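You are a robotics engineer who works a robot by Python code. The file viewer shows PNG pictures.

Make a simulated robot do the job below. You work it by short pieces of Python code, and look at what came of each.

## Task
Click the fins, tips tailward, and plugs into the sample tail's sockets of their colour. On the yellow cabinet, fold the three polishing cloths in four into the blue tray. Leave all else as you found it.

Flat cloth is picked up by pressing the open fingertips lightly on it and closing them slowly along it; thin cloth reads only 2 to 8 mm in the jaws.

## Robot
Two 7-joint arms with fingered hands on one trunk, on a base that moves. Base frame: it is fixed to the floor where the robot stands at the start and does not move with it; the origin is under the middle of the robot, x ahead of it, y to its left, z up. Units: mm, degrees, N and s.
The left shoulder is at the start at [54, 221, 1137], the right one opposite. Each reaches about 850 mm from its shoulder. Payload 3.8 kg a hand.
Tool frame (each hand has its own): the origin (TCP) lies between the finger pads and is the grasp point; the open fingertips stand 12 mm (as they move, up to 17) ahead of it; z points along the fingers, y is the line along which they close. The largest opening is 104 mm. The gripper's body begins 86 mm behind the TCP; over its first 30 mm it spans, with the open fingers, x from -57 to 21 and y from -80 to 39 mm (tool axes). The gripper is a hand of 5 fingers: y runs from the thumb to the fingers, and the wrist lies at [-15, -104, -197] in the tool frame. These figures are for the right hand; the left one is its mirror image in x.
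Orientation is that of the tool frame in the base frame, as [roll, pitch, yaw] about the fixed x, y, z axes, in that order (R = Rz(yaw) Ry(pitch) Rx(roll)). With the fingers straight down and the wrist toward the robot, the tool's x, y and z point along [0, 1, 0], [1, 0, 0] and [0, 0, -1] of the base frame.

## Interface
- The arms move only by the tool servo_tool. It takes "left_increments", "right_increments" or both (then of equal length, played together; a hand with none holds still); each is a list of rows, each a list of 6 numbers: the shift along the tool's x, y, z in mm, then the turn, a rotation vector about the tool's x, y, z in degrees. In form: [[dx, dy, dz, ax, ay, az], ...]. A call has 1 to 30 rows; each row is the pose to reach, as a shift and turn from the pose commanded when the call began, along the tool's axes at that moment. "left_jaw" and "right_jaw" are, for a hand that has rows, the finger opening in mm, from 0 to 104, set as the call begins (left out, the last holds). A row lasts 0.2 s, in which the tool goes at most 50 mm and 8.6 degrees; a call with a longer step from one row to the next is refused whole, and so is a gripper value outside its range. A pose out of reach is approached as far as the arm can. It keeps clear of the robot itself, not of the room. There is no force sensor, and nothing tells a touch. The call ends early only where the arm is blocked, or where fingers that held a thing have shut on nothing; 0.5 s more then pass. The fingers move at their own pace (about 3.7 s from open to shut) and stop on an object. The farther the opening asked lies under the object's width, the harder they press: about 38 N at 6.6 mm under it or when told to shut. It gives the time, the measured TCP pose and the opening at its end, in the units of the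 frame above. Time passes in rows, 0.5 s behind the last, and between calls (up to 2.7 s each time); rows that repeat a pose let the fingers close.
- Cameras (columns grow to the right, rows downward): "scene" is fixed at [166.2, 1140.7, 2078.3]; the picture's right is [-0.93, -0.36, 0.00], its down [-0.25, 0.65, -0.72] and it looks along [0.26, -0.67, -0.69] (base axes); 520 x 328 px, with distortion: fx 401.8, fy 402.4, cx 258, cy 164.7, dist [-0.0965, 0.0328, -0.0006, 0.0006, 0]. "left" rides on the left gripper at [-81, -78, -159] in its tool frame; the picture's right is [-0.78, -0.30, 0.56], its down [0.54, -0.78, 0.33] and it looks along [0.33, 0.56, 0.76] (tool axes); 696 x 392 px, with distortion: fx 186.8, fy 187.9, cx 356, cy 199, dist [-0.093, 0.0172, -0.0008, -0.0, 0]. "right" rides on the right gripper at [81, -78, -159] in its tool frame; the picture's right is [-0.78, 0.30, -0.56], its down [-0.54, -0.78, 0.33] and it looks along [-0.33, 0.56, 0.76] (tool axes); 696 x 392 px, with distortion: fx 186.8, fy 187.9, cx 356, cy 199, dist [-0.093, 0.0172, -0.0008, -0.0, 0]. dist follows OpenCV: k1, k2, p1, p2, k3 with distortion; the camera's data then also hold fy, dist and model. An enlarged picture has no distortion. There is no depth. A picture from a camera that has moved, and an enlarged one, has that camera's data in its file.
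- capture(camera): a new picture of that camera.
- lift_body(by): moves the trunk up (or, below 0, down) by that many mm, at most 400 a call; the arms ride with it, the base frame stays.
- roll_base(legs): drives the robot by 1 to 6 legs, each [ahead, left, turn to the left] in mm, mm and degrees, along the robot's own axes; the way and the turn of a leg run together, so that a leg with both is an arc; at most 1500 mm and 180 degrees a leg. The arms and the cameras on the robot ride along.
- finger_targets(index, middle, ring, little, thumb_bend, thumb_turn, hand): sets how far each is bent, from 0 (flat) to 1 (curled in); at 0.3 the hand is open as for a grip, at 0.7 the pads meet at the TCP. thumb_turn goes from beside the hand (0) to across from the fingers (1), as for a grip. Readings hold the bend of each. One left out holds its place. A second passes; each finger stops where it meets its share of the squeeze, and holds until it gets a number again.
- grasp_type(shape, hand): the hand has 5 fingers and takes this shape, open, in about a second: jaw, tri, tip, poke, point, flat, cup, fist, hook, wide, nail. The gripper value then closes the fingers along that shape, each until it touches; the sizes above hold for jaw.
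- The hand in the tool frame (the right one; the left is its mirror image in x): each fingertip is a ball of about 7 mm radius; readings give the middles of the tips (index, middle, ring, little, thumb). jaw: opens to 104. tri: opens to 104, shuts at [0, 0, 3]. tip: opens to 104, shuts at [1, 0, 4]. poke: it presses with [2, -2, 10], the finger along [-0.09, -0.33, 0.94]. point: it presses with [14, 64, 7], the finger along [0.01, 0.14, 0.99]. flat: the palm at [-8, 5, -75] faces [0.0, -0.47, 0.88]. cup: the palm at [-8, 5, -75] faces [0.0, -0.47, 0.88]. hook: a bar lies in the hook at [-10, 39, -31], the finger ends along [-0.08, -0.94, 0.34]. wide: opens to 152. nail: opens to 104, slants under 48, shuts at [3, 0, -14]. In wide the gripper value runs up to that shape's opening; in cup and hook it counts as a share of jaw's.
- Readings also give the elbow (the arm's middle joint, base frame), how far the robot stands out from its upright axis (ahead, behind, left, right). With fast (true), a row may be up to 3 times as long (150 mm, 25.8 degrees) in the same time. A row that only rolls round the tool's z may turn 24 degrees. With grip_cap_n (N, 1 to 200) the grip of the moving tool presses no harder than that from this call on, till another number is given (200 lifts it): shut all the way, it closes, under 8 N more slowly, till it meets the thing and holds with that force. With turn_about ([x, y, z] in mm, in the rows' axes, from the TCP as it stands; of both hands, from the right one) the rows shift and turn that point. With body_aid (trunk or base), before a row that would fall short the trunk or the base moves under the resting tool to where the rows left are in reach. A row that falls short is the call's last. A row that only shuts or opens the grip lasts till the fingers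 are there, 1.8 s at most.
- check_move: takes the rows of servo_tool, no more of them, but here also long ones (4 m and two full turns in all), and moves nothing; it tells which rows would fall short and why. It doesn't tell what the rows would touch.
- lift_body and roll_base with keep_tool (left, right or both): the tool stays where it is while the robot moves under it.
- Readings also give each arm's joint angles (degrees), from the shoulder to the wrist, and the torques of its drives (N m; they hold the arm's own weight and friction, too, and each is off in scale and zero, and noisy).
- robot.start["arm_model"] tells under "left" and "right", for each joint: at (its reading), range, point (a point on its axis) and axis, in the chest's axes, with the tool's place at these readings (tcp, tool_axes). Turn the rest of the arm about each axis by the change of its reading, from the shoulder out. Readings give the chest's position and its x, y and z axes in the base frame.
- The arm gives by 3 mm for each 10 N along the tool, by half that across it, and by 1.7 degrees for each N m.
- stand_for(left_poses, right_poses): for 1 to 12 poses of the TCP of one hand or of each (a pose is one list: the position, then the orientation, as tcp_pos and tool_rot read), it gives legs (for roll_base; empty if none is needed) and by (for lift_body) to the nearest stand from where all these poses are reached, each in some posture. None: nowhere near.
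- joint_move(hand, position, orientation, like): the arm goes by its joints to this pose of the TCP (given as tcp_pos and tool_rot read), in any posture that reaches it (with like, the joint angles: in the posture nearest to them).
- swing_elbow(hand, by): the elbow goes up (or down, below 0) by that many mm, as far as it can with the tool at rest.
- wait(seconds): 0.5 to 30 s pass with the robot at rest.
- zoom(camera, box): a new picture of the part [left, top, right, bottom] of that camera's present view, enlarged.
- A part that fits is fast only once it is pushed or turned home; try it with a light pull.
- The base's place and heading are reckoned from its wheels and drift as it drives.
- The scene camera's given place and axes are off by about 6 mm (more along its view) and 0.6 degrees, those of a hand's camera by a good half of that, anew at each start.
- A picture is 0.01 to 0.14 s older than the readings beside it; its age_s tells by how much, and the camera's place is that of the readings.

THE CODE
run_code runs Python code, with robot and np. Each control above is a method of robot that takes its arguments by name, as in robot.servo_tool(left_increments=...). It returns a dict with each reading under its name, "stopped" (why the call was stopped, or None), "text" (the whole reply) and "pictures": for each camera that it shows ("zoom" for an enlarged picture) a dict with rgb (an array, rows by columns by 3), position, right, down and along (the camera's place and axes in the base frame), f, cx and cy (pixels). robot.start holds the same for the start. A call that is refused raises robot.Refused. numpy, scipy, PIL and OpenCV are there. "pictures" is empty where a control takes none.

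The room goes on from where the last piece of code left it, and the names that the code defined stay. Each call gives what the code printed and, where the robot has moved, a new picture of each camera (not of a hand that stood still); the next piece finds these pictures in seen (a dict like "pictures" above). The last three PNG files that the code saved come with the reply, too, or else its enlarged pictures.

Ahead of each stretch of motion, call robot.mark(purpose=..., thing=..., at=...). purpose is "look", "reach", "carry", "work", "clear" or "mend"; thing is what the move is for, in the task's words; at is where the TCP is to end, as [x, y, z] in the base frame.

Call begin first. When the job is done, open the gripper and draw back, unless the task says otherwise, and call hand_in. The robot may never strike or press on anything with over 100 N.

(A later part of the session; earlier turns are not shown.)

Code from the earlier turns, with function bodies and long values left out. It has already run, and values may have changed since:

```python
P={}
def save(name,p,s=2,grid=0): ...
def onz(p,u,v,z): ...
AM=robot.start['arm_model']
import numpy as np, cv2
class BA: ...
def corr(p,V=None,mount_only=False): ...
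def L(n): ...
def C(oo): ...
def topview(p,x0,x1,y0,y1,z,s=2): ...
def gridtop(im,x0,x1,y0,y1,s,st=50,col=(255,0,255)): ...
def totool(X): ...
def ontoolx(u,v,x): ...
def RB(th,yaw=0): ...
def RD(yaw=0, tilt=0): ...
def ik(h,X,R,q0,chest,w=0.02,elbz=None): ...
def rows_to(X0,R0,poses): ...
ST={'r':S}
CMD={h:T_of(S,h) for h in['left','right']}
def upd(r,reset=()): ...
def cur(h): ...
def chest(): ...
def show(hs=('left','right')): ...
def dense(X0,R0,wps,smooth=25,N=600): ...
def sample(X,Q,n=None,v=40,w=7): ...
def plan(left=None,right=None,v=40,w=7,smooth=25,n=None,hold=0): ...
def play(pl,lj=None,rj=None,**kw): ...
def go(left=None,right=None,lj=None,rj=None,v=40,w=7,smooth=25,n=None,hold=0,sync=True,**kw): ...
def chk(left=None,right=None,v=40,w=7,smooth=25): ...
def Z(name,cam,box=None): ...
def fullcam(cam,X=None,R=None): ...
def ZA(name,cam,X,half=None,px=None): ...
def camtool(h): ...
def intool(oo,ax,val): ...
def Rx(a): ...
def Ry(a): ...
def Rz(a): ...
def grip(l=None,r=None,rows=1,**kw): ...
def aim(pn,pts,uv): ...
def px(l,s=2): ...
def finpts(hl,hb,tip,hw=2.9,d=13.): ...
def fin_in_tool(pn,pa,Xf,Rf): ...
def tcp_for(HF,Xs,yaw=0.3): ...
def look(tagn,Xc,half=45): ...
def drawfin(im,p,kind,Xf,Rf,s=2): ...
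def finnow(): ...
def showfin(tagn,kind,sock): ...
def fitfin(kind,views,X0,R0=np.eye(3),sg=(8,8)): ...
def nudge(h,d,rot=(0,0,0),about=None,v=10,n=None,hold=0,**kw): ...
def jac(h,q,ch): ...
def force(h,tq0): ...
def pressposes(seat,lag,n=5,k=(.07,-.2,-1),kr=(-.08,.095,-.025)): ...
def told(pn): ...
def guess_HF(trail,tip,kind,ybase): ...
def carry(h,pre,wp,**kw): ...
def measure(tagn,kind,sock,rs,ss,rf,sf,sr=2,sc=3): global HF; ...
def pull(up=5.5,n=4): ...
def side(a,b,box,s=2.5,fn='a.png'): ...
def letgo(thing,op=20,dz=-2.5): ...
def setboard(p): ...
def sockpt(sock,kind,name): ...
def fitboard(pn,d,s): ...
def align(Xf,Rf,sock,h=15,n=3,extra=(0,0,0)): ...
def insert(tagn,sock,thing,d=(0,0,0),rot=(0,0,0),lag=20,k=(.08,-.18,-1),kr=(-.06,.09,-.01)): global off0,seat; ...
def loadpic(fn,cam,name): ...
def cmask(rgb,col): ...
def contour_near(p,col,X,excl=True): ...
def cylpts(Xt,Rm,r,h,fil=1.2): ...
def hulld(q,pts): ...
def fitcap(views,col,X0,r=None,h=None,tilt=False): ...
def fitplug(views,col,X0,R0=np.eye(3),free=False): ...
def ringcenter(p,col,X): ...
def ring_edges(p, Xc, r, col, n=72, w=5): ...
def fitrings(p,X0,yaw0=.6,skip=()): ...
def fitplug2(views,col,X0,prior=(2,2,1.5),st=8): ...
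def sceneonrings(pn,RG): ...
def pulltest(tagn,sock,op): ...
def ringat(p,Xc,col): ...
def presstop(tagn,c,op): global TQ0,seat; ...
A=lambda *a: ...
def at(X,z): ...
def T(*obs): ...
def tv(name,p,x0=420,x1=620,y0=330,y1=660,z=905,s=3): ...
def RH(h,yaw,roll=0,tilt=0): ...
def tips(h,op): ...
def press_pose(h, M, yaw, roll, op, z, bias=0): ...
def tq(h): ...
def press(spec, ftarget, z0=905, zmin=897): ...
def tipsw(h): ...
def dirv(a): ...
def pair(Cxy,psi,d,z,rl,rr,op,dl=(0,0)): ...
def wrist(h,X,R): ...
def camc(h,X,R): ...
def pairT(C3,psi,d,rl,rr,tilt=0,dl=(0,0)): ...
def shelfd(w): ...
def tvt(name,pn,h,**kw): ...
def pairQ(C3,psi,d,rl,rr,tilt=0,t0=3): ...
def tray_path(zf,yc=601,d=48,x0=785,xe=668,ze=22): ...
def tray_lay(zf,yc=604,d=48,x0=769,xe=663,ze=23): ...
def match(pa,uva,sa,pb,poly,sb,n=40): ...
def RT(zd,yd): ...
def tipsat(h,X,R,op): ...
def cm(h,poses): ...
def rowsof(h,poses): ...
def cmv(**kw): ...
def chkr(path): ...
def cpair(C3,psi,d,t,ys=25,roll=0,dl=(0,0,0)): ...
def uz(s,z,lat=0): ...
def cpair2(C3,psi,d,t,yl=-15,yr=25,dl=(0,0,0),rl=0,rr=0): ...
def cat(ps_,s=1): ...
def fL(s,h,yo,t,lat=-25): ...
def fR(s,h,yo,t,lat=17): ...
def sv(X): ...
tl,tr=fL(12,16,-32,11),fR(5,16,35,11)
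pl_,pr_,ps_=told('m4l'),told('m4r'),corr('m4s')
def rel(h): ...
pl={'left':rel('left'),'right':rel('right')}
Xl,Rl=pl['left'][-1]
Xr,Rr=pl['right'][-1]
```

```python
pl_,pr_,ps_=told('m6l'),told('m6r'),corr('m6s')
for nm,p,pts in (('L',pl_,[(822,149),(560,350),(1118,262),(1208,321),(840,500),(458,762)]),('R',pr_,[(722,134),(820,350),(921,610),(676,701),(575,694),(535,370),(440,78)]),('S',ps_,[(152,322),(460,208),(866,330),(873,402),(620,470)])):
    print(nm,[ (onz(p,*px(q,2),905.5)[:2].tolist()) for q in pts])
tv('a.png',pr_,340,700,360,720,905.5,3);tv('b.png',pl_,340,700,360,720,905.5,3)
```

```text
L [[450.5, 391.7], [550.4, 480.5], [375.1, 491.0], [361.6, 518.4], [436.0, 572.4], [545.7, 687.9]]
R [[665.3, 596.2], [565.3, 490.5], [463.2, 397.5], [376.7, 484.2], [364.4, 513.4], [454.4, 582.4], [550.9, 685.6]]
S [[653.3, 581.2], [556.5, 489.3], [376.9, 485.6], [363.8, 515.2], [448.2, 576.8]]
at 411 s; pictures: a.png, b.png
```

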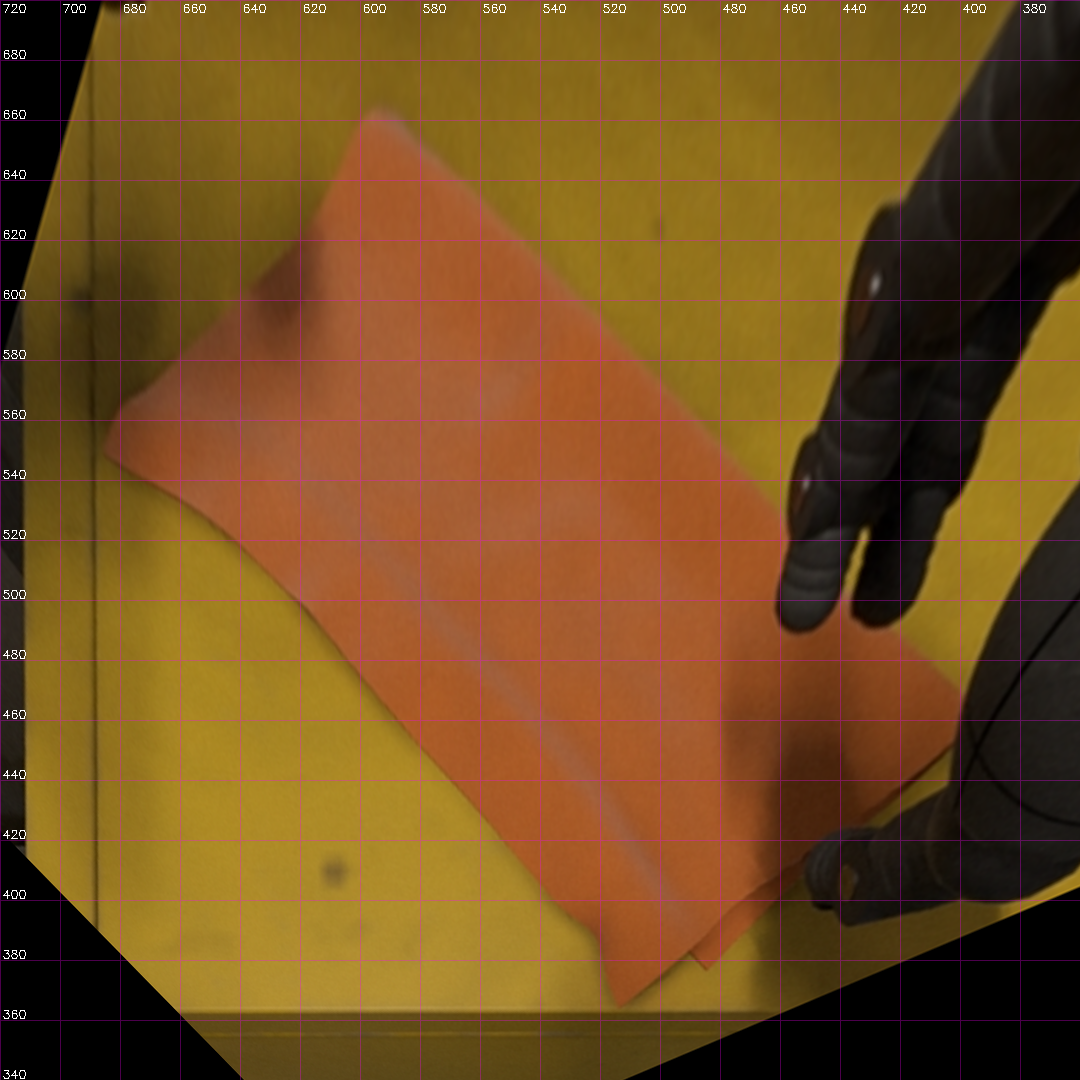

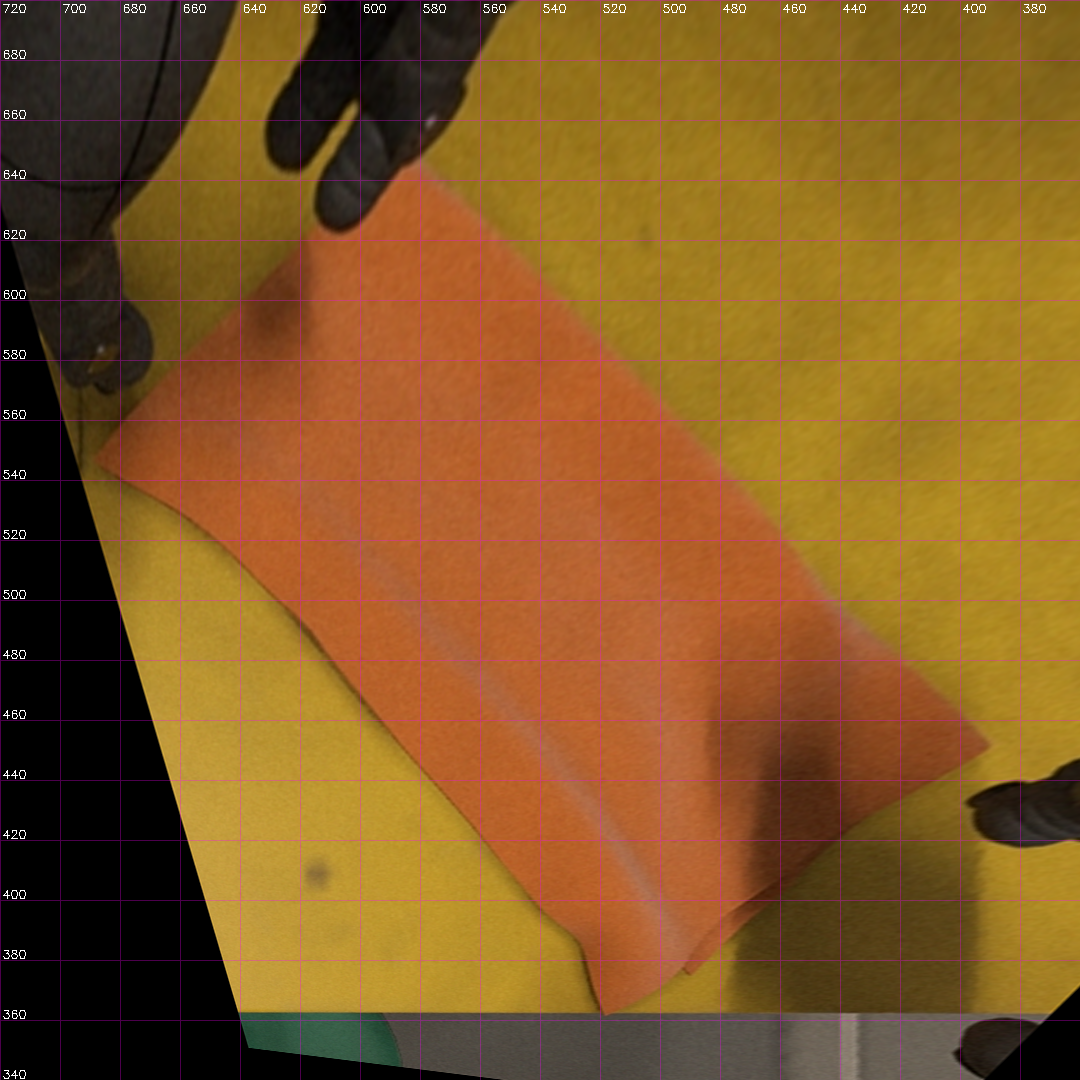

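```python
psi=43;C=A(509,535.2);d=48.5;rl,rr=20,26;op=48;dl=(-1,4)
hl,hr=pair(C,psi,d,922,rl,rr,op,dl)
hl2,hr2=pair(C,psi,d,950,rl,rr,op,dl)
pl=plan(left=[(A(500,640,985),RH('left',0,12,8)),hl2,hl],right=[(A(480,470,985),RH('right',25,15,8)),hr2,hr],v=30,w=7)
print(len(pl['left']))
for (Xl,Rl),(Xr,Rr) in zip(pl['left'],pl['right']):
    cl,cr=camc('left',Xl,Rl),camc('right',Xr,Rr)
    print(Xl.round(),Xr.round(),round(np.linalg.norm(cl-cr)),round(np.linalg.norm(cl-wrist('right',Xr,Rr))),round(np.linalg.norm(cr-wrist('left',Xl,Rl))),round(shelfd(wrist('right',Xr,Rr))))
print(cmv(left=pl['left'],right=pl['right']))
```

```text
16
[543. 666. 981.] [405. 477. 981.] 190 284 293 341
[538. 662. 982.] [415. 476. 982.] 178 274 282 327
[532. 659. 982.] [426. 475. 982.] 167 263 270 311
[526. 655. 983.] [437. 474. 983.] 157 254 260 294
[520. 652. 983.] [448. 473. 983.] 148 247 251 277
[514. 648. 984.] [459. 472. 984.] 142 240 243 260
[508. 645. 984.] [470. 472. 984.] 136 235 237 242
[502. 640. 984.] [480. 473. 983.] 129 230 230 223
[497. 632. 982.] [491. 476. 981.] 119 221 220 205
[493. 623. 979.] [501. 480. 977.] 108 210 208 187
[489. 612. 976.] [511. 484. 974.] 97 200 198 169
[485. 602. 972.] [522. 489. 970.] 89 193 191 153
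[481. 592. 968.] [532. 493. 963.] 84 188 186 139
[477. 582. 962.] [539. 497. 951.] 79 184 181 137
[474. 576. 945.] [542. 498. 940.] 75 179 178 142
[474. 575. 935.] [543. 498. 935.] 75 179 178 145
every row is in reach
left fingertips at the last pose, as now bent (base frame): [[501.0, 587.0, 937.0], [489.0, 599.0, 931.0], [438.0, 598.0, 979.0], [428.0, 606.0, 981.0], [456.0, 555.0, 931.0]]
right fingertips at the last pose, as now bent (base frame): [[558.0, 522.0, 937.0], [568.0, 512.0, 930.0], [566.0, 456.0, 972.0], [574.0, 445.0, 974.0], [521.0, 480.0, 930.0]]
at 411 s; pictures: scene
```

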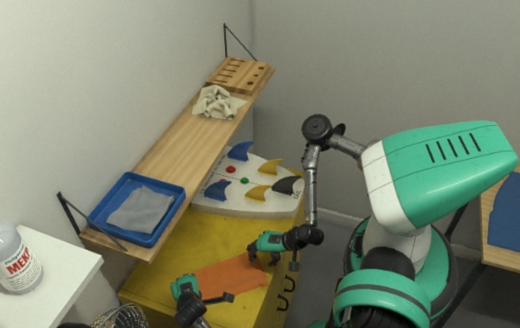

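```python
robot.mark(purpose='reach',thing='orange polishing cloth',at=[float(x) for x in hr[0]])
hl,hr=pair(C,psi,d,915,rl,rr,op,dl)
pl=plan(left=[(A(500,640,985),RH('left',0,12,8)),hl2,hl],right=[(A(480,470,985),RH('right',25,15,8)),hr2,hr],v=30,w=7)
play(pl,lj=op,rj=op);show()
Z('m7l','left');Z('m7r','right')
tvt('a.png','m7l','left',box=(340,700,360,720,3),z=906);tvt('b.png','m7r','right',box=(340,700,360,720,3),z=906)
print(tipsw('left'),tipsw('right'))
```

```text
t 414.4 stopped None base [39.0, 495.0, 0.3] chest [15.3, 496.2, 1294.7] [0.9997, 0.0056, -0.0235]
left [474.7, 575.1, 928.9] [175.6, 20.1, 132.9] open 46.6 tri q [6.3, 13.2, -39.1, 116.5, -25.9, -89.0, 87.1] elb [101.0, 766.0, 1009.1] 
   cmd-meas [-0.8  0.3 -1.1] [-0.   0.2  0. ] tq [6.65, -2.57, 1.99, 5.96, -1.0, 0.47, -0.02]
right [542.9, 497.9, 927.8] [174.9, -26.0, 132.8] open 46.4 tri q [102.1, 18.9, -145.4, 81.2, 36.8, 17.2, 98.9] elb [338.0, 198.0, 1322.7] 
   cmd-meas [-0.   0.5  0.2] [ 0.1 -0.1  0.1] tq [21.98, 0.71, 5.88, -1.79, 0.42, 0.4, -0.04]
[[504.3 590.  930.8]
 [491.8 601.8 924.3]
 [452.4 552.4 923.7]] [[560.4 525.  930.6]
 [570.3 512.9 922.7]
 [517.9 478.1 922.6]]
at 414 s; pictures: scene, right, left, a.png, b.png
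```

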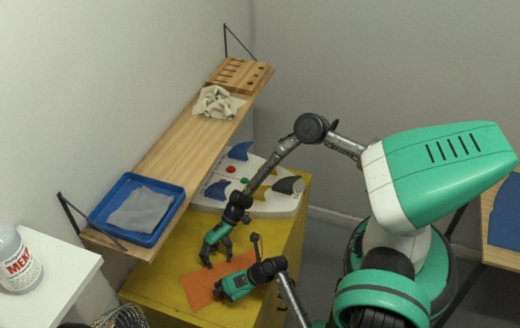

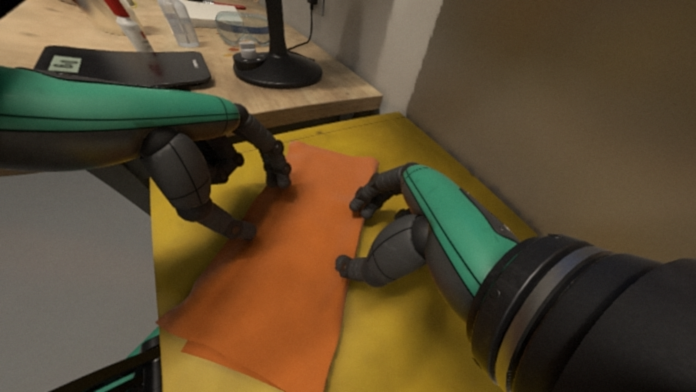

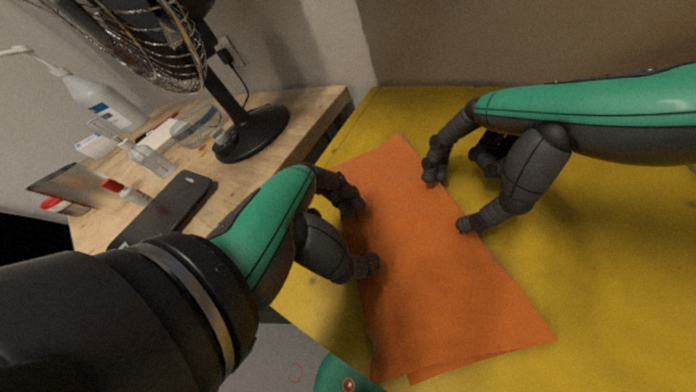

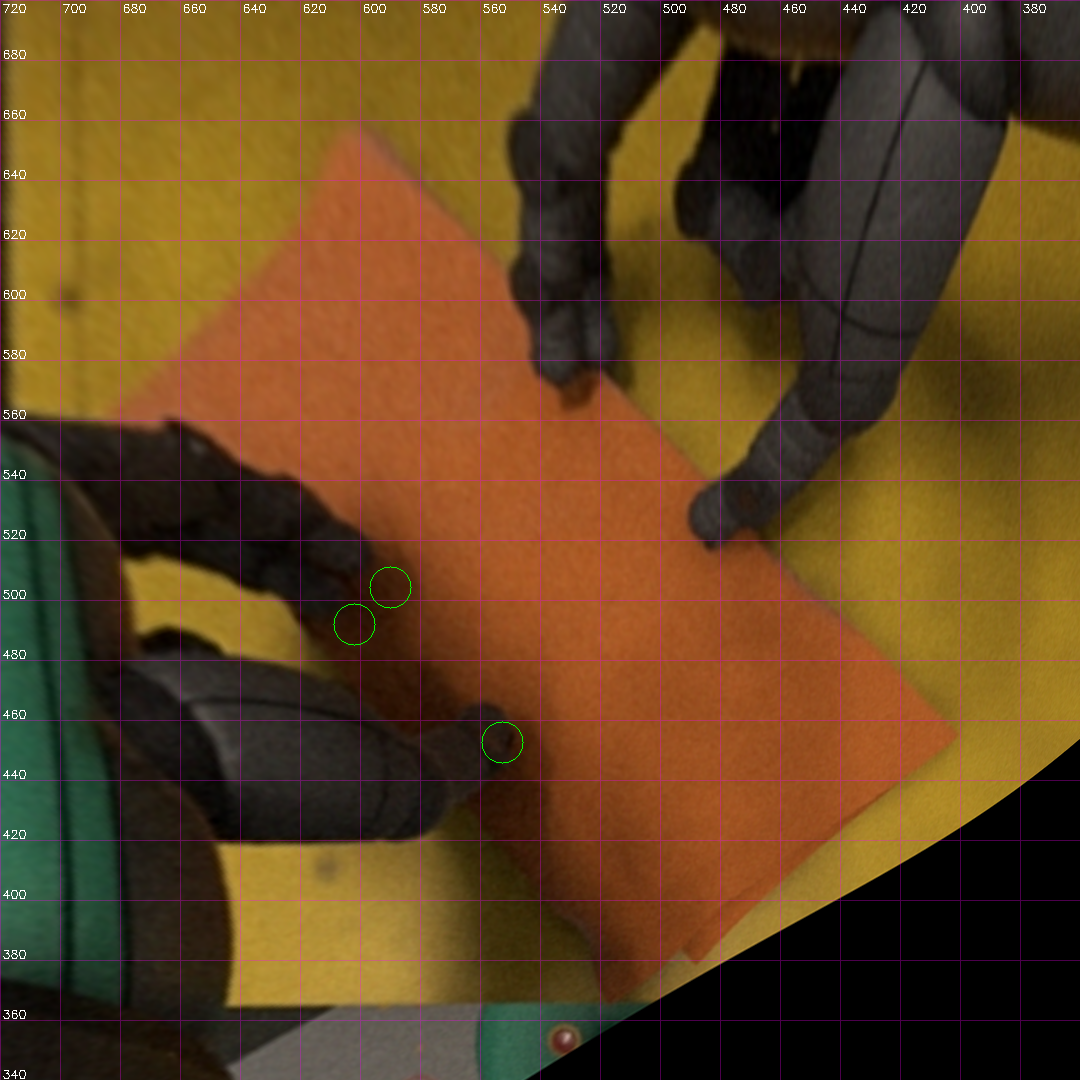

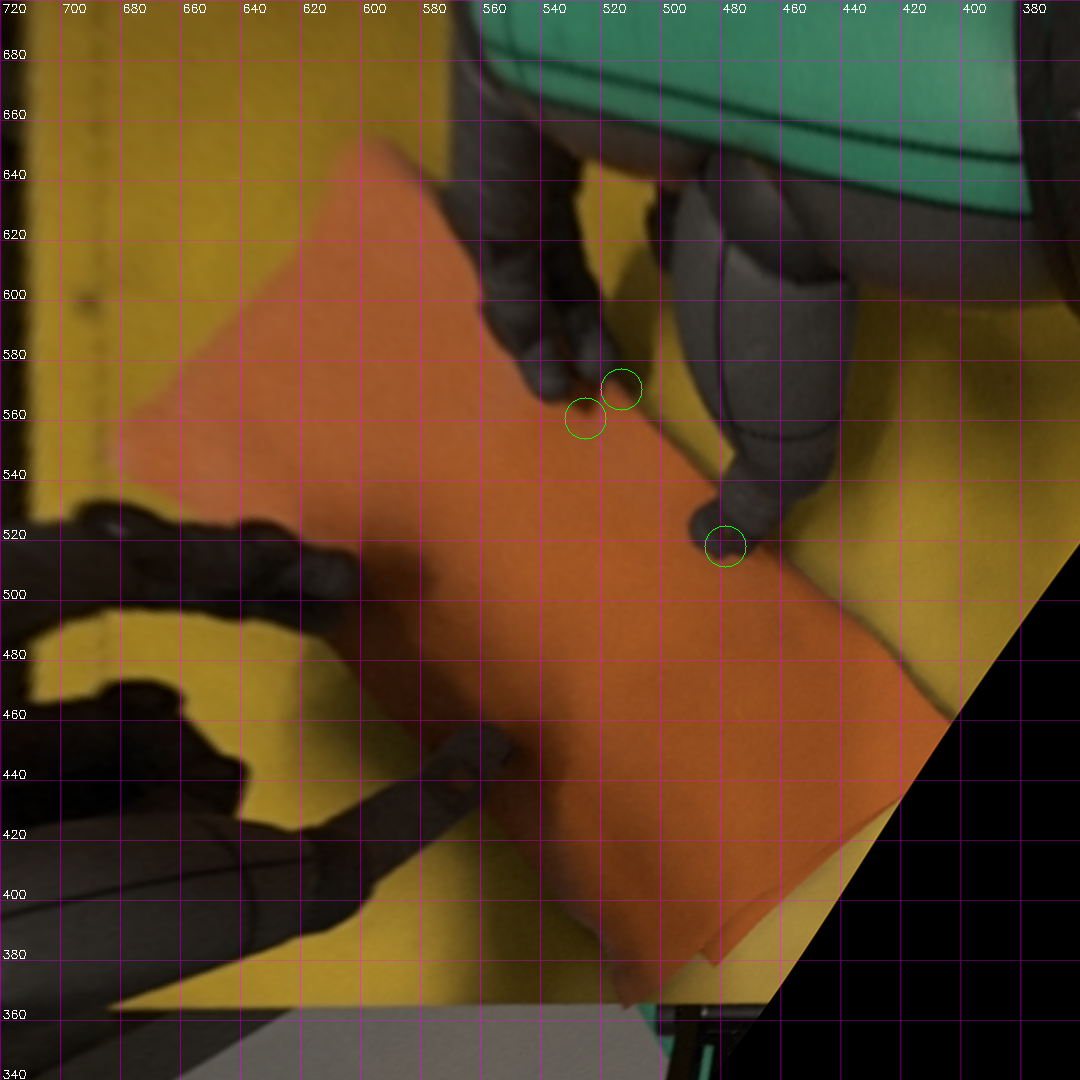

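```python
n_=dirv(psi+90);a_=dirv(psi)
ML=C+d*n_+A(*dl)-4*n_+5*a_;MR=C-d*n_+7*n_+4*a_
rl,rr=21.5,27
robot.mark(purpose='reach',thing='orange polishing cloth',at=[float(x) for x in press_pose('right',MR,psi,rr,op,903)[0]])
play({'left':[press_pose('left',ML,psi,rl,op,911),press_pose('left',ML,psi,rl,op,908)],'right':[press_pose('right',MR,psi,rr,op,912),press_pose('right',MR,psi,rr,op,910)]})
zz,t0=press({'left':(ML,psi,rl,op),'right':(MR,psi,rr,op)},{'left':5,'right':5},z0=903.5)
show();print(zz,tipsw('left'),tipsw('right'))
ZA('m8l','left',np.append((ML+MR)/2,910),80);ZA('m8r','right',np.append((ML+MR)/2,910),80);save('b',P['m8l'],2);save('c',P['m8r'],2)
```

```text
[('left', 903.5, np.float64(0.1), np.float64(1.2)), ('right', 903.5, np.float64(1.2), np.float64(1.2))]
[('left', np.float64(901.3), np.float64(2.0), np.float64(2.5)), ('right', np.float64(901.7), np.float64(8.4), np.float64(2.8))]
[('left', np.float64(900.4), np.float64(4.8), np.float64(3.1)), ('right', np.float64(901.7), np.float64(7.2), np.float64(2.7))]
t 416.8 stopped None base [39.0, 495.0, 0.3] chest [14.6, 496.2, 1294.8] [0.9997, 0.0056, -0.0229]
left [480.8, 575.0, 916.3] [175.5, 21.7, 133.2] open 46.8 tri q [5.5, 13.4, -38.8, 114.3, -26.4, -85.4, 89.4] elb [98.0, 768.1, 1008.1] 
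   cmd-meas [-0.6  0.9 -3.1] [ 0.1  0.2 -0.2] tq [4.9, -0.81, 1.12, 4.25, -0.56, 0.29, -0.07]
right [540.9, 504.6, 917.4] [175.3, -27.0, 132.5] open 47.4 tri q [98.8, 19.1, -142.6, 79.0, 30.8, 17.0, 103.4] elb [339.0, 198.0, 1307.0] 
   cmd-meas [ 0.2  1.6 -2.7] [ 0.4 -0.5  0.2] tq [17.04, -0.86, 3.82, -0.59, 0.09, 0.27, -0.13]
{'left': np.float64(900.3614148152662), 'right': np.float64(901.6578276187506)} [[510.2 590.1 918.5]
 [497.9 601.7 911.5]
 [458.8 552.1 911.1]] [[558.5 531.6 920.1]
 [568.3 519.6 912. ]
 [515.8 484.9 912.4]]
at 417 s; pictures: scene, right, left, b.png, c.png
```

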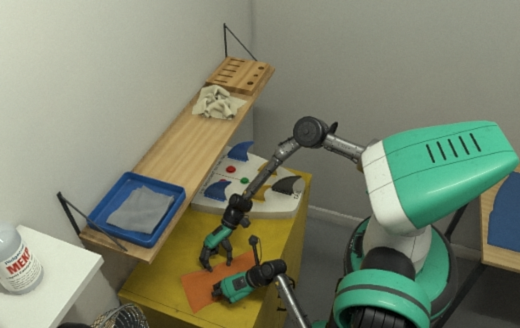

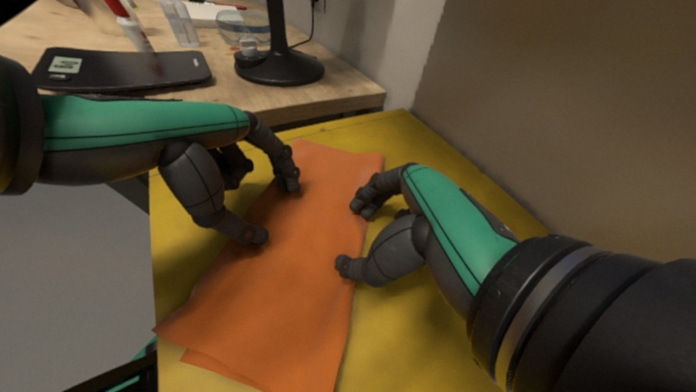

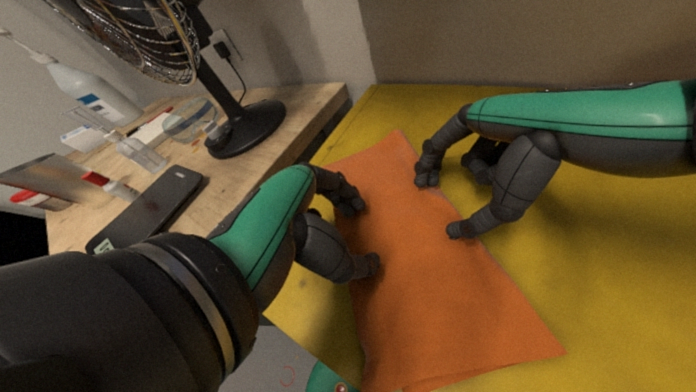

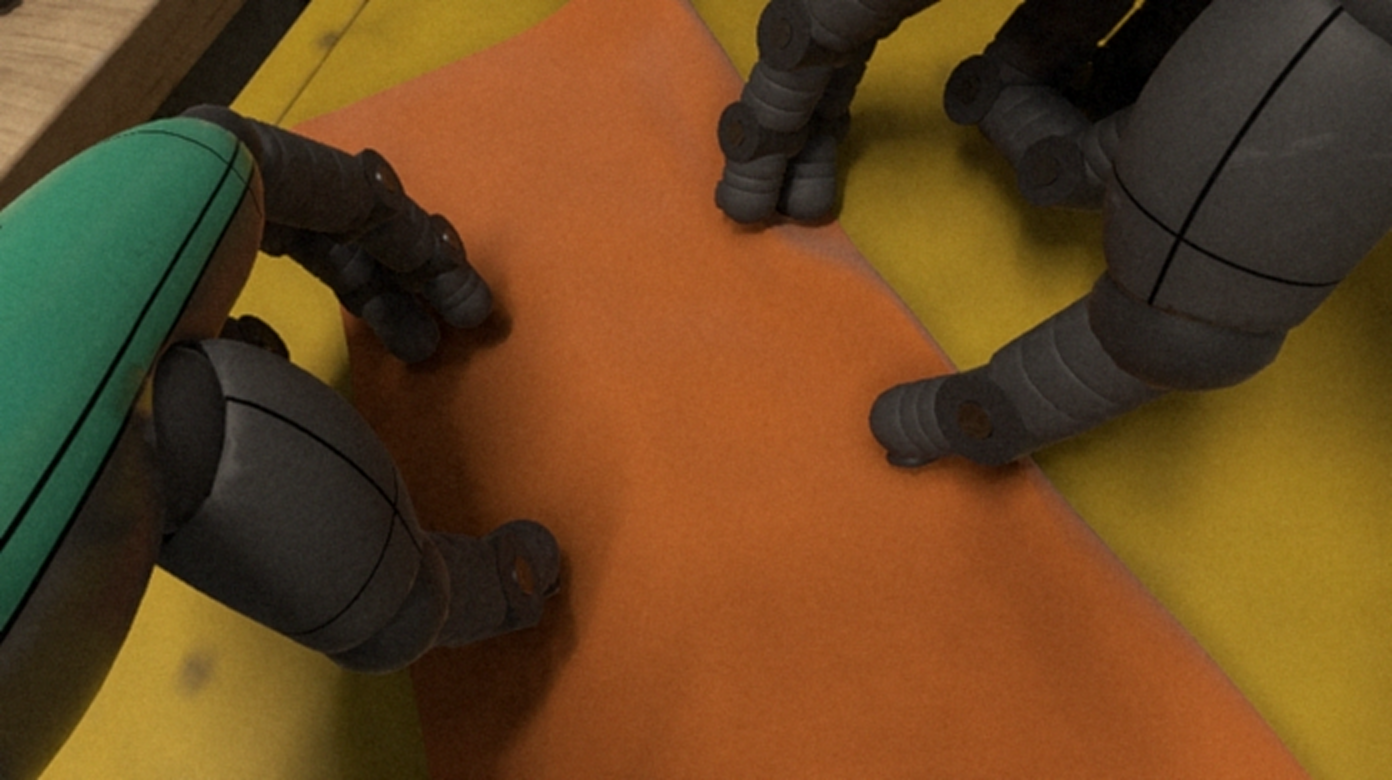

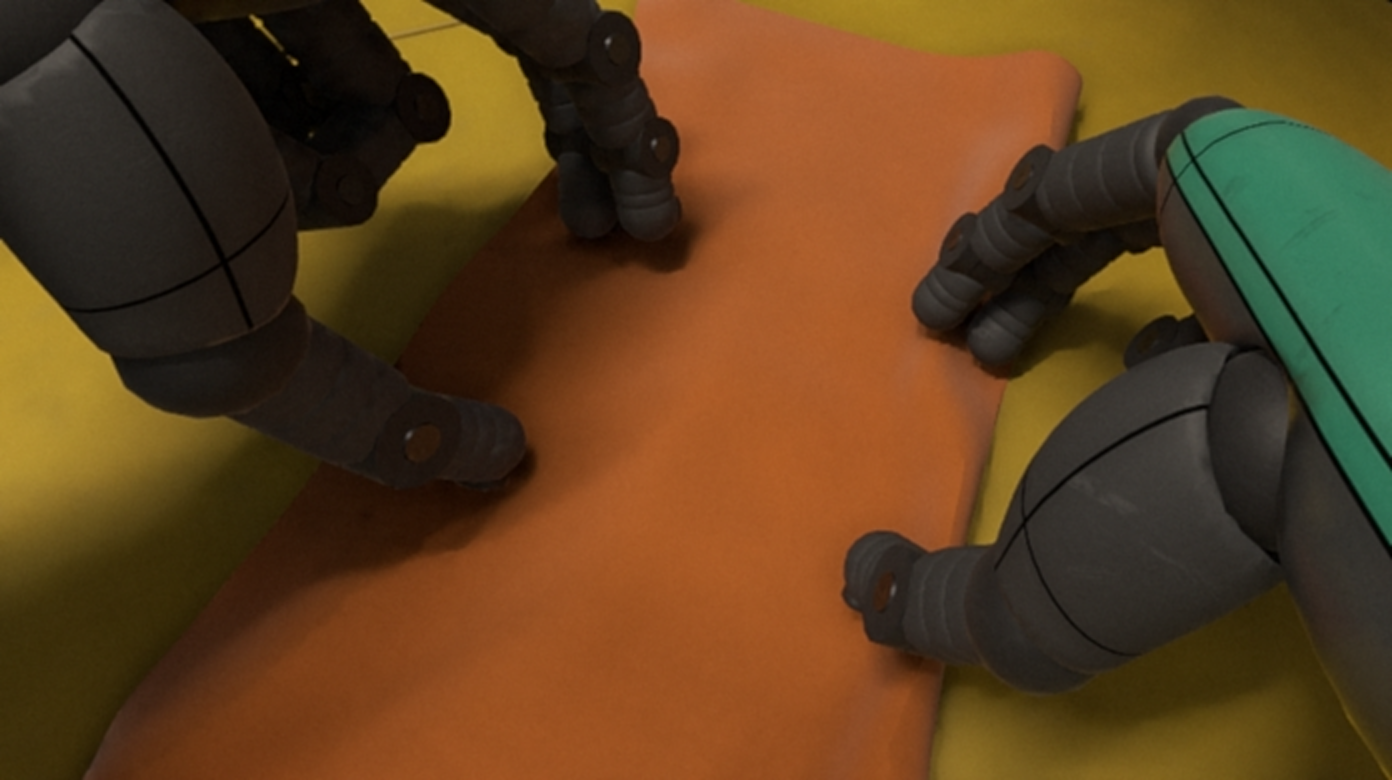

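```python
robot.mark(purpose='work',thing='orange polishing cloth',at=[float(x) for x in CMD['right'][0]])
play({'left':[CMD['left']]*3,'right':[CMD['right']]*3},lj=0,rj=0,grip_cap_n=15);show()
print(force('left',t0['left']).round(1),force('right',t0['right']).round(1))
ZA('m9l','left',np.append((ML+MR)/2,910),80);ZA('m9r','right',np.append((ML+MR)/2,910),80);save('b',P['m9l'],2);save('c',P['m9r'],2)
```

```text
t 419.9 stopped None base [39.0, 495.0, 0.3] chest [14.4, 496.3, 1294.7] [0.9997, 0.0056, -0.0227]
left [480.9, 574.8, 916.5] [175.3, 21.7, 133.1] open 0.0 tri q [5.6, 13.4, -38.9, 114.3, -26.6, -85.4, 89.4] elb [98.1, 767.1, 1008.1] 
   cmd-meas [-0.7  1.1 -3.3] [ 0.   0.3 -0.2] tq [4.57, -1.09, 1.87, 4.32, -0.46, -0.16, -0.08]
right [541.2, 506.3, 917.8] [174.7, -27.1, 132.8] open 0.0 tri q [98.5, 19.4, -142.0, 79.0, 30.9, 16.8, 103.0] elb [339.0, 197.1, 1305.9] 
   cmd-meas [-0.1 -0.1 -3.1] [ 0.  -0.2  0.1] tq [17.05, 0.1, 2.7, -1.24, -0.04, 0.04, -0.16]
[ 0.  -2.   3.7  0.5 -0.4  0.3] [-0.3  1.6  7.1 -0.2 -0.3 -0.3]
at 420 s; pictures: scene, right, left, b.png, c.png
```

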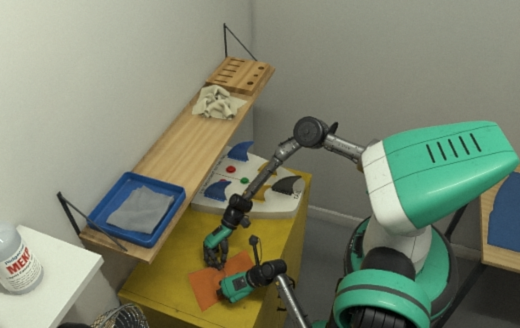

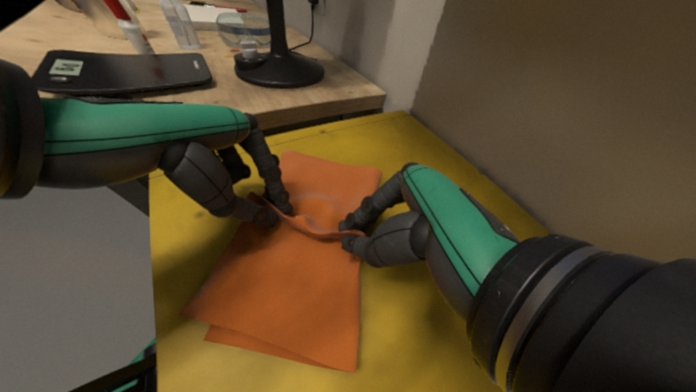

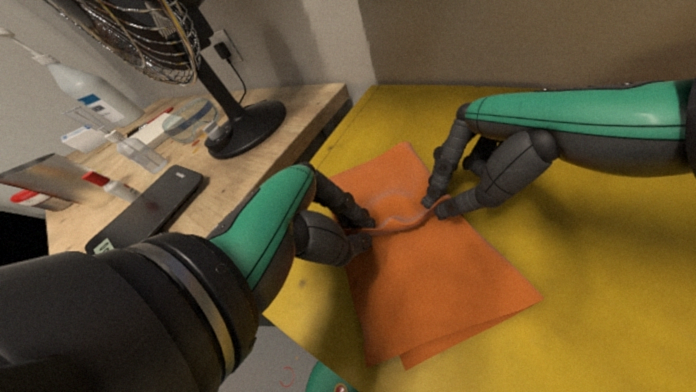

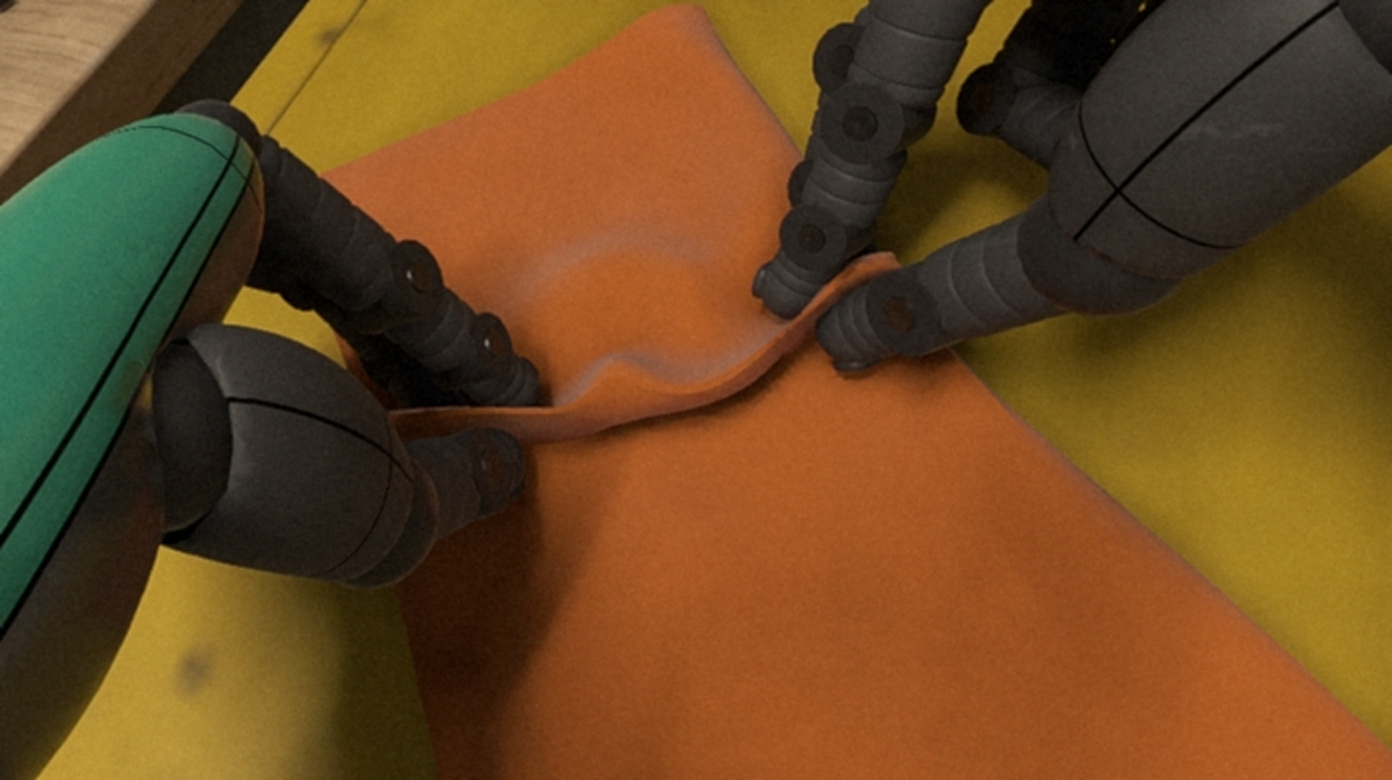

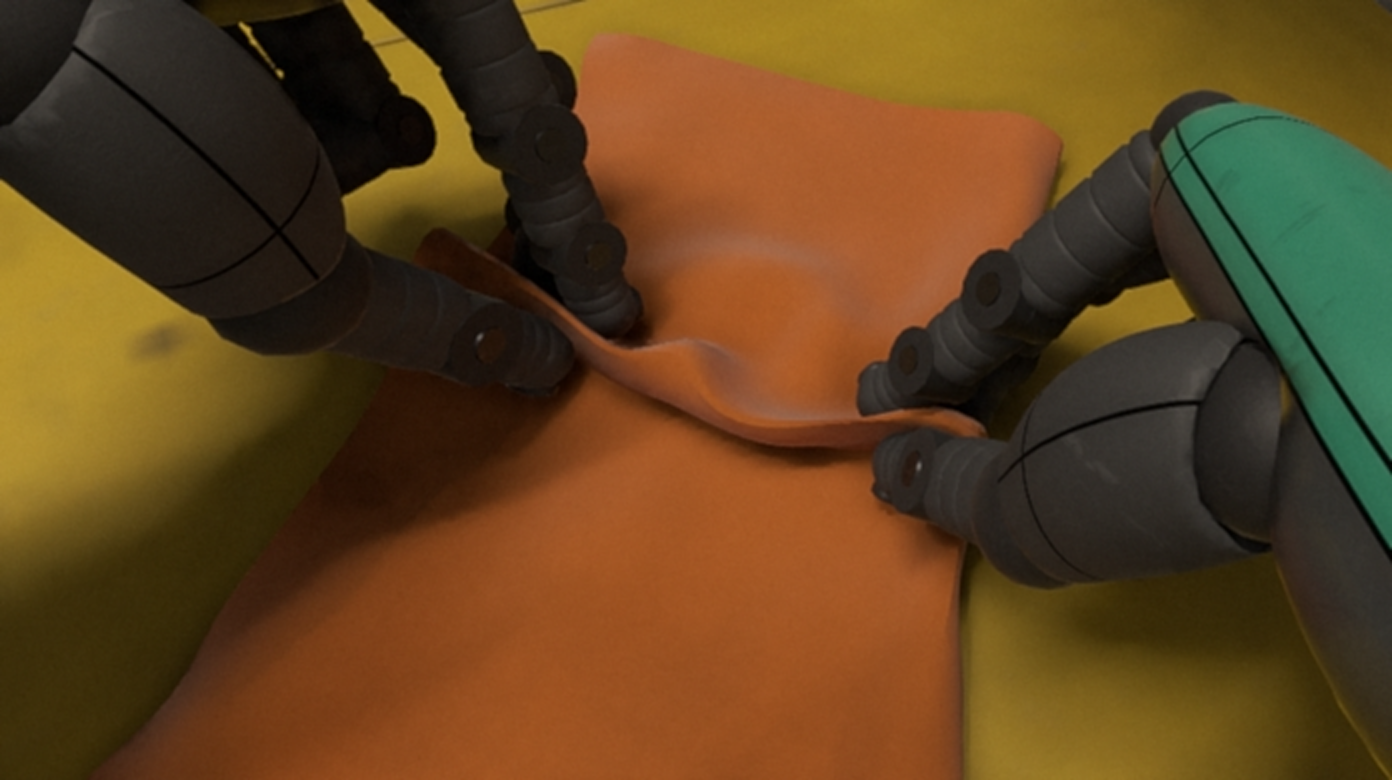

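```python
def pp(ws): return [w[0] for w in ws],[w[1] for w in ws]
C0=(CMD['left'][0]+CMD['right'][0])/2
ws=[pairQ((C0[0],C0[1],935),41.5,48,21.5,27,0,4),pairQ((512,543,985),34,51,20,27,5),pairQ((525,545,1035),15,52,17,28,12),pairQ((550,546,1058),0,52,14,29,20)]
L_,R_=pp(ws);pl=plan(left=L_,right=R_,v=16,w=4)
print(len(pl['left']))
for (Xl,Rl),(Xr,Rr) in zip(pl['left'],pl['right']):
    cl,cr=camc('left',Xl,Rl),camc('right',Xr,Rr)
    print(Xl.round(),Xr.round(),round(np.linalg.norm(Xl-Xr)),round(np.linalg.norm(cl-cr)),round(shelfd(wrist('left',Xl,Rl))),round(shelfd(wrist('right',Xr,Rr))))
print(cmv(left=pl['left'],right=pl['right']))
```

```text
15
[480. 577. 922.] [541. 506. 923.] 94 73 295 158
[480. 578. 936.] [541. 505. 937.] 96 75 291 149
[481. 580. 952.] [541. 503. 953.] 98 76 286 142
[483. 582. 967.] [541. 502. 969.] 99 77 283 139
[486. 585. 982.] [541. 501. 984.] 101 77 279 141
[490. 587. 996.] [540. 499. 997.] 101 76 275 148
[ 496.  590. 1006.] [ 540.  498. 1008.] 102 75 271 157
[ 501.  592. 1016.] [ 539.  497. 1018.] 102 74 267 167
[ 507.  593. 1026.] [ 539.  496. 1027.] 103 73 261 177
[ 514.  595. 1034.] [ 540.  495. 1035.] 103 73 256 187
[ 522.  596. 1041.] [ 542.  495. 1041.] 103 71 249 197
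[ 531.  597. 1047.] [ 545.  494. 1047.] 103 70 242 205
[ 540.  597. 1052.] [ 547.  494. 1052.] 103 69 234 213
[ 547.  598. 1056.] [ 549.  494. 1056.] 104 68 229 219
[ 550.  598. 1058.] [ 550.  494. 1058.] 104 68 226 221
every row is in reach
left fingertips at the last pose, as now bent (base frame): [[554.0, 586.0, 1060.0], [559.0, 605.0, 1058.0], [522.0, 637.0, 1109.0], [520.0, 650.0, 1111.0], [542.0, 597.0, 1053.0]]
right fingertips at the last pose, as now bent (base frame): [[551.0, 505.0, 1060.0], [560.0, 489.0, 1053.0], [526.0, 443.0, 1095.0], [527.0, 430.0, 1093.0], [543.0, 497.0, 1051.0]]
at 420 s; pictures: scene
```

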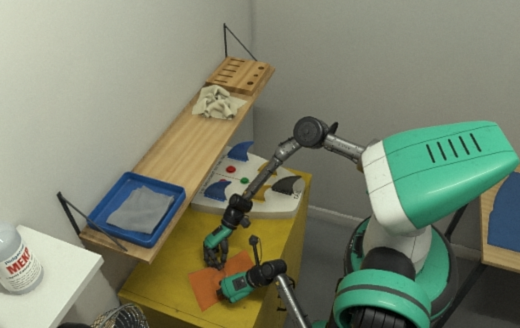

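```python
ws=[pairQ((C0[0],C0[1],935),41.5,48,21.5,27,0,4),pairQ((510,541,990),41,51,21,27,2),pairQ((510,542,1048),37,52,20,27,6),pairQ((535,545,1060),15,52,17,28,14),pairQ((565,546,1060),0,52,15,29,20)]
L_,R_=pp(ws);pl=plan(left=L_,right=R_,v=20,w=5,smooth=15)
print(len(pl['left']))
q={h:np.array(ST['r'][h+'_joint angles']) for h in('left','right')}
for (Xl,Rl),(Xr,Rr) in zip(pl['left'],pl['right']):
    cl,cr=camc('left',Xl,Rl),camc('right',Xr,Rr)
    q['right'],e,_=ik('right',Xr,Rr,q['right'],chest());q['left'],e2,_=ik('left',Xl,Rl,q['left'],chest())
    print(Xr.round(),round(np.linalg.norm(Xl-Xr)),round(np.linalg.norm(cl-cr)),round(shelfd(wrist('right',Xr,Rr))),q['right'].round(),round(e,1),q['left'].round(),round(e2,1))
print(cmv(left=pl['left'],right=pl['right'])[:100]);print(AM['right']['range'])
```

```text
16
[542. 506. 925.] 94 74 154 [ 100.   19. -143.   80.   31.   17.  104.] 0.0 [  6.  14. -38. 116. -25. -86.  88.] 0.0
[542. 505. 943.] 97 77 138 [ 104.   19. -144.   82.   31.   17.  106.] 0.0 [  7.  14. -38. 118. -24. -88.  86.] 0.0
[543. 504. 962.] 99 79 124 [ 107.   19. -145.   84.   32.   17.  108.] 0.0 [  8.  14. -37. 121. -23. -91.  83.] 0.0
[543. 503. 982.] 101 81 113 [ 110.   20. -146.   87.   32.   17.  109.] 0.0 [  9.  13. -37. 123. -23. -94.  81.] 0.0
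[ 543.  502. 1001.] 102 81 106 [ 113.   21. -146.   89.   32.   16.  109.] 0.0 [ 11.  13. -37. 125. -22. -96.  79.] 0.0
[ 542.  501. 1021.] 103 81 105 [ 116.   23. -145.   93.   33.   14.  109.] 0.0 [ 12.  13. -37. 127. -22. -98.  77.] 0.0
[ 542.  501. 1040.] 104 80 109 [ 118.   26. -144.   96.   33.   11.  109.] 0.0 [  14.   14.  -37.  128.  -21. -100.   74.] 0.0
[ 543.  499. 1050.] 103 78 123 [ 117.   31. -140.  100.   33.    4.  108.] 0.0 [ 16.  15. -36. 129. -18. -98.  70.] 0.0
[ 544.  498. 1053.] 102 76 138 [ 114.   35. -135.  104.   31.   -4.  107.] 0.0 [ 16.  18. -34. 129. -14. -94.  67.] 0.0
[ 546.  497. 1056.] 102 75 152 [ 110.   39. -129.  107.   27.  -12.  109.] 0.0 [ 16.  20. -33. 129. -10. -89.  64.] 0.0
[ 547.  496. 1058.] 103 74 166 [ 106.   42. -124.  110.   23.  -19.  112.] 0.0 [ 17.  22. -32. 128.  -6. -85.  61.] 0.0
[ 550.  495. 1060.] 103 73 178 [ 102.   44. -120.  112.   18.  -26.  116.] 0.0 [ 18.  24. -31. 127.  -2. -80.  57.] 0.0
[ 555.  494. 1060.] 103 72 188 [  99.   44. -117.  114.   13.  -33.  119.] 0.0 [ 18.  27. -30. 125.   2. -75.  54.] 0.0
[ 560.  494. 1060.] 103 71 198 [  96.   43. -115.  114.    9.  -39.  123.] 0.0 [ 19.  29. -29. 123.   6. -69.  50.] 0.0
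[ 563.  494. 1060.] 104 71 203 [  95.   42. -114.  115.    7.  -44.  125.] 0.0 [ 20.  30. -29. 121.   9. -65.  48.] 0.0
[ 565.  494. 1060.] 104 71 206 [  94.   42. -114.  115.    6.  -46.  126.] 0.0 [ 21.  31. -29. 120.  11. -63.  46.] 0.0
every row is in reach
left fingertips at the last pose, as now bent (base frame): [[569.0, 586.0, 10
[[-66.0, 170.0], [-23.0, 147.0], [-147.0, 147.0], [2.0, 144.0], [-164.0, 164.0], [-115.0, 115.0], [-172.0, 172.0]]
at 420 s; pictures: scene
```

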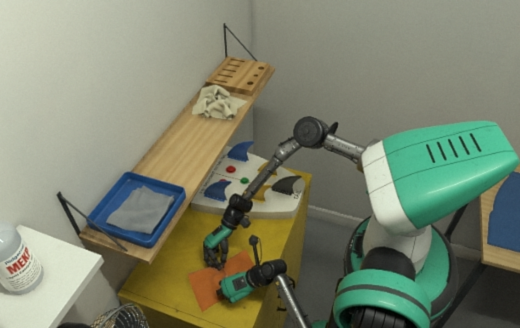

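```python
robot.mark(purpose='work',thing='orange polishing cloth',at=[565,494,1060])
play(pl);show()
ZA('n1l','left',(565,546,990),110);ZA('n1r','right',(565,546,990),110);save('b',P['n1l'],2);save('c',P['n1r'],2)
ZA('n1s','scene',(565,546,990),130);save('a',P['n1s'],2)
```

```text
t 423.6 stopped None base [39.0, 495.0, 0.3] chest [15.7, 496.3, 1294.2] [0.9997, 0.0056, -0.0239]
left [565.2, 595.0, 1062.1] [156.1, 14.5, 84.6] open 0.0 tri q [20.6, 29.9, -28.2, 120.5, 10.9, -63.2, 45.9] elb [163.9, 851.8, 1057.1] 
   cmd-meas [-0.2  3.  -2.1] [0.4 0.2 0.1] tq [9.74, 6.04, 6.45, 3.81, -2.61, 0.18, -0.17]
right [564.5, 496.5, 1060.5] [154.4, -27.3, 101.1] open 0.0 tri q [92.3, 42.3, -112.0, 115.1, 6.3, -46.5, 124.8] elb [292.1, 101.1, 1286.1] 
   cmd-meas [ 0.5 -2.5 -0.5] [-0.2 -0.  -0.4] tq [16.87, 2.67, 6.95, -0.97, -0.45, -0.83, -0.21]
at 425 s; pictures: scene, right, left, b.png, c.png, a.png
```

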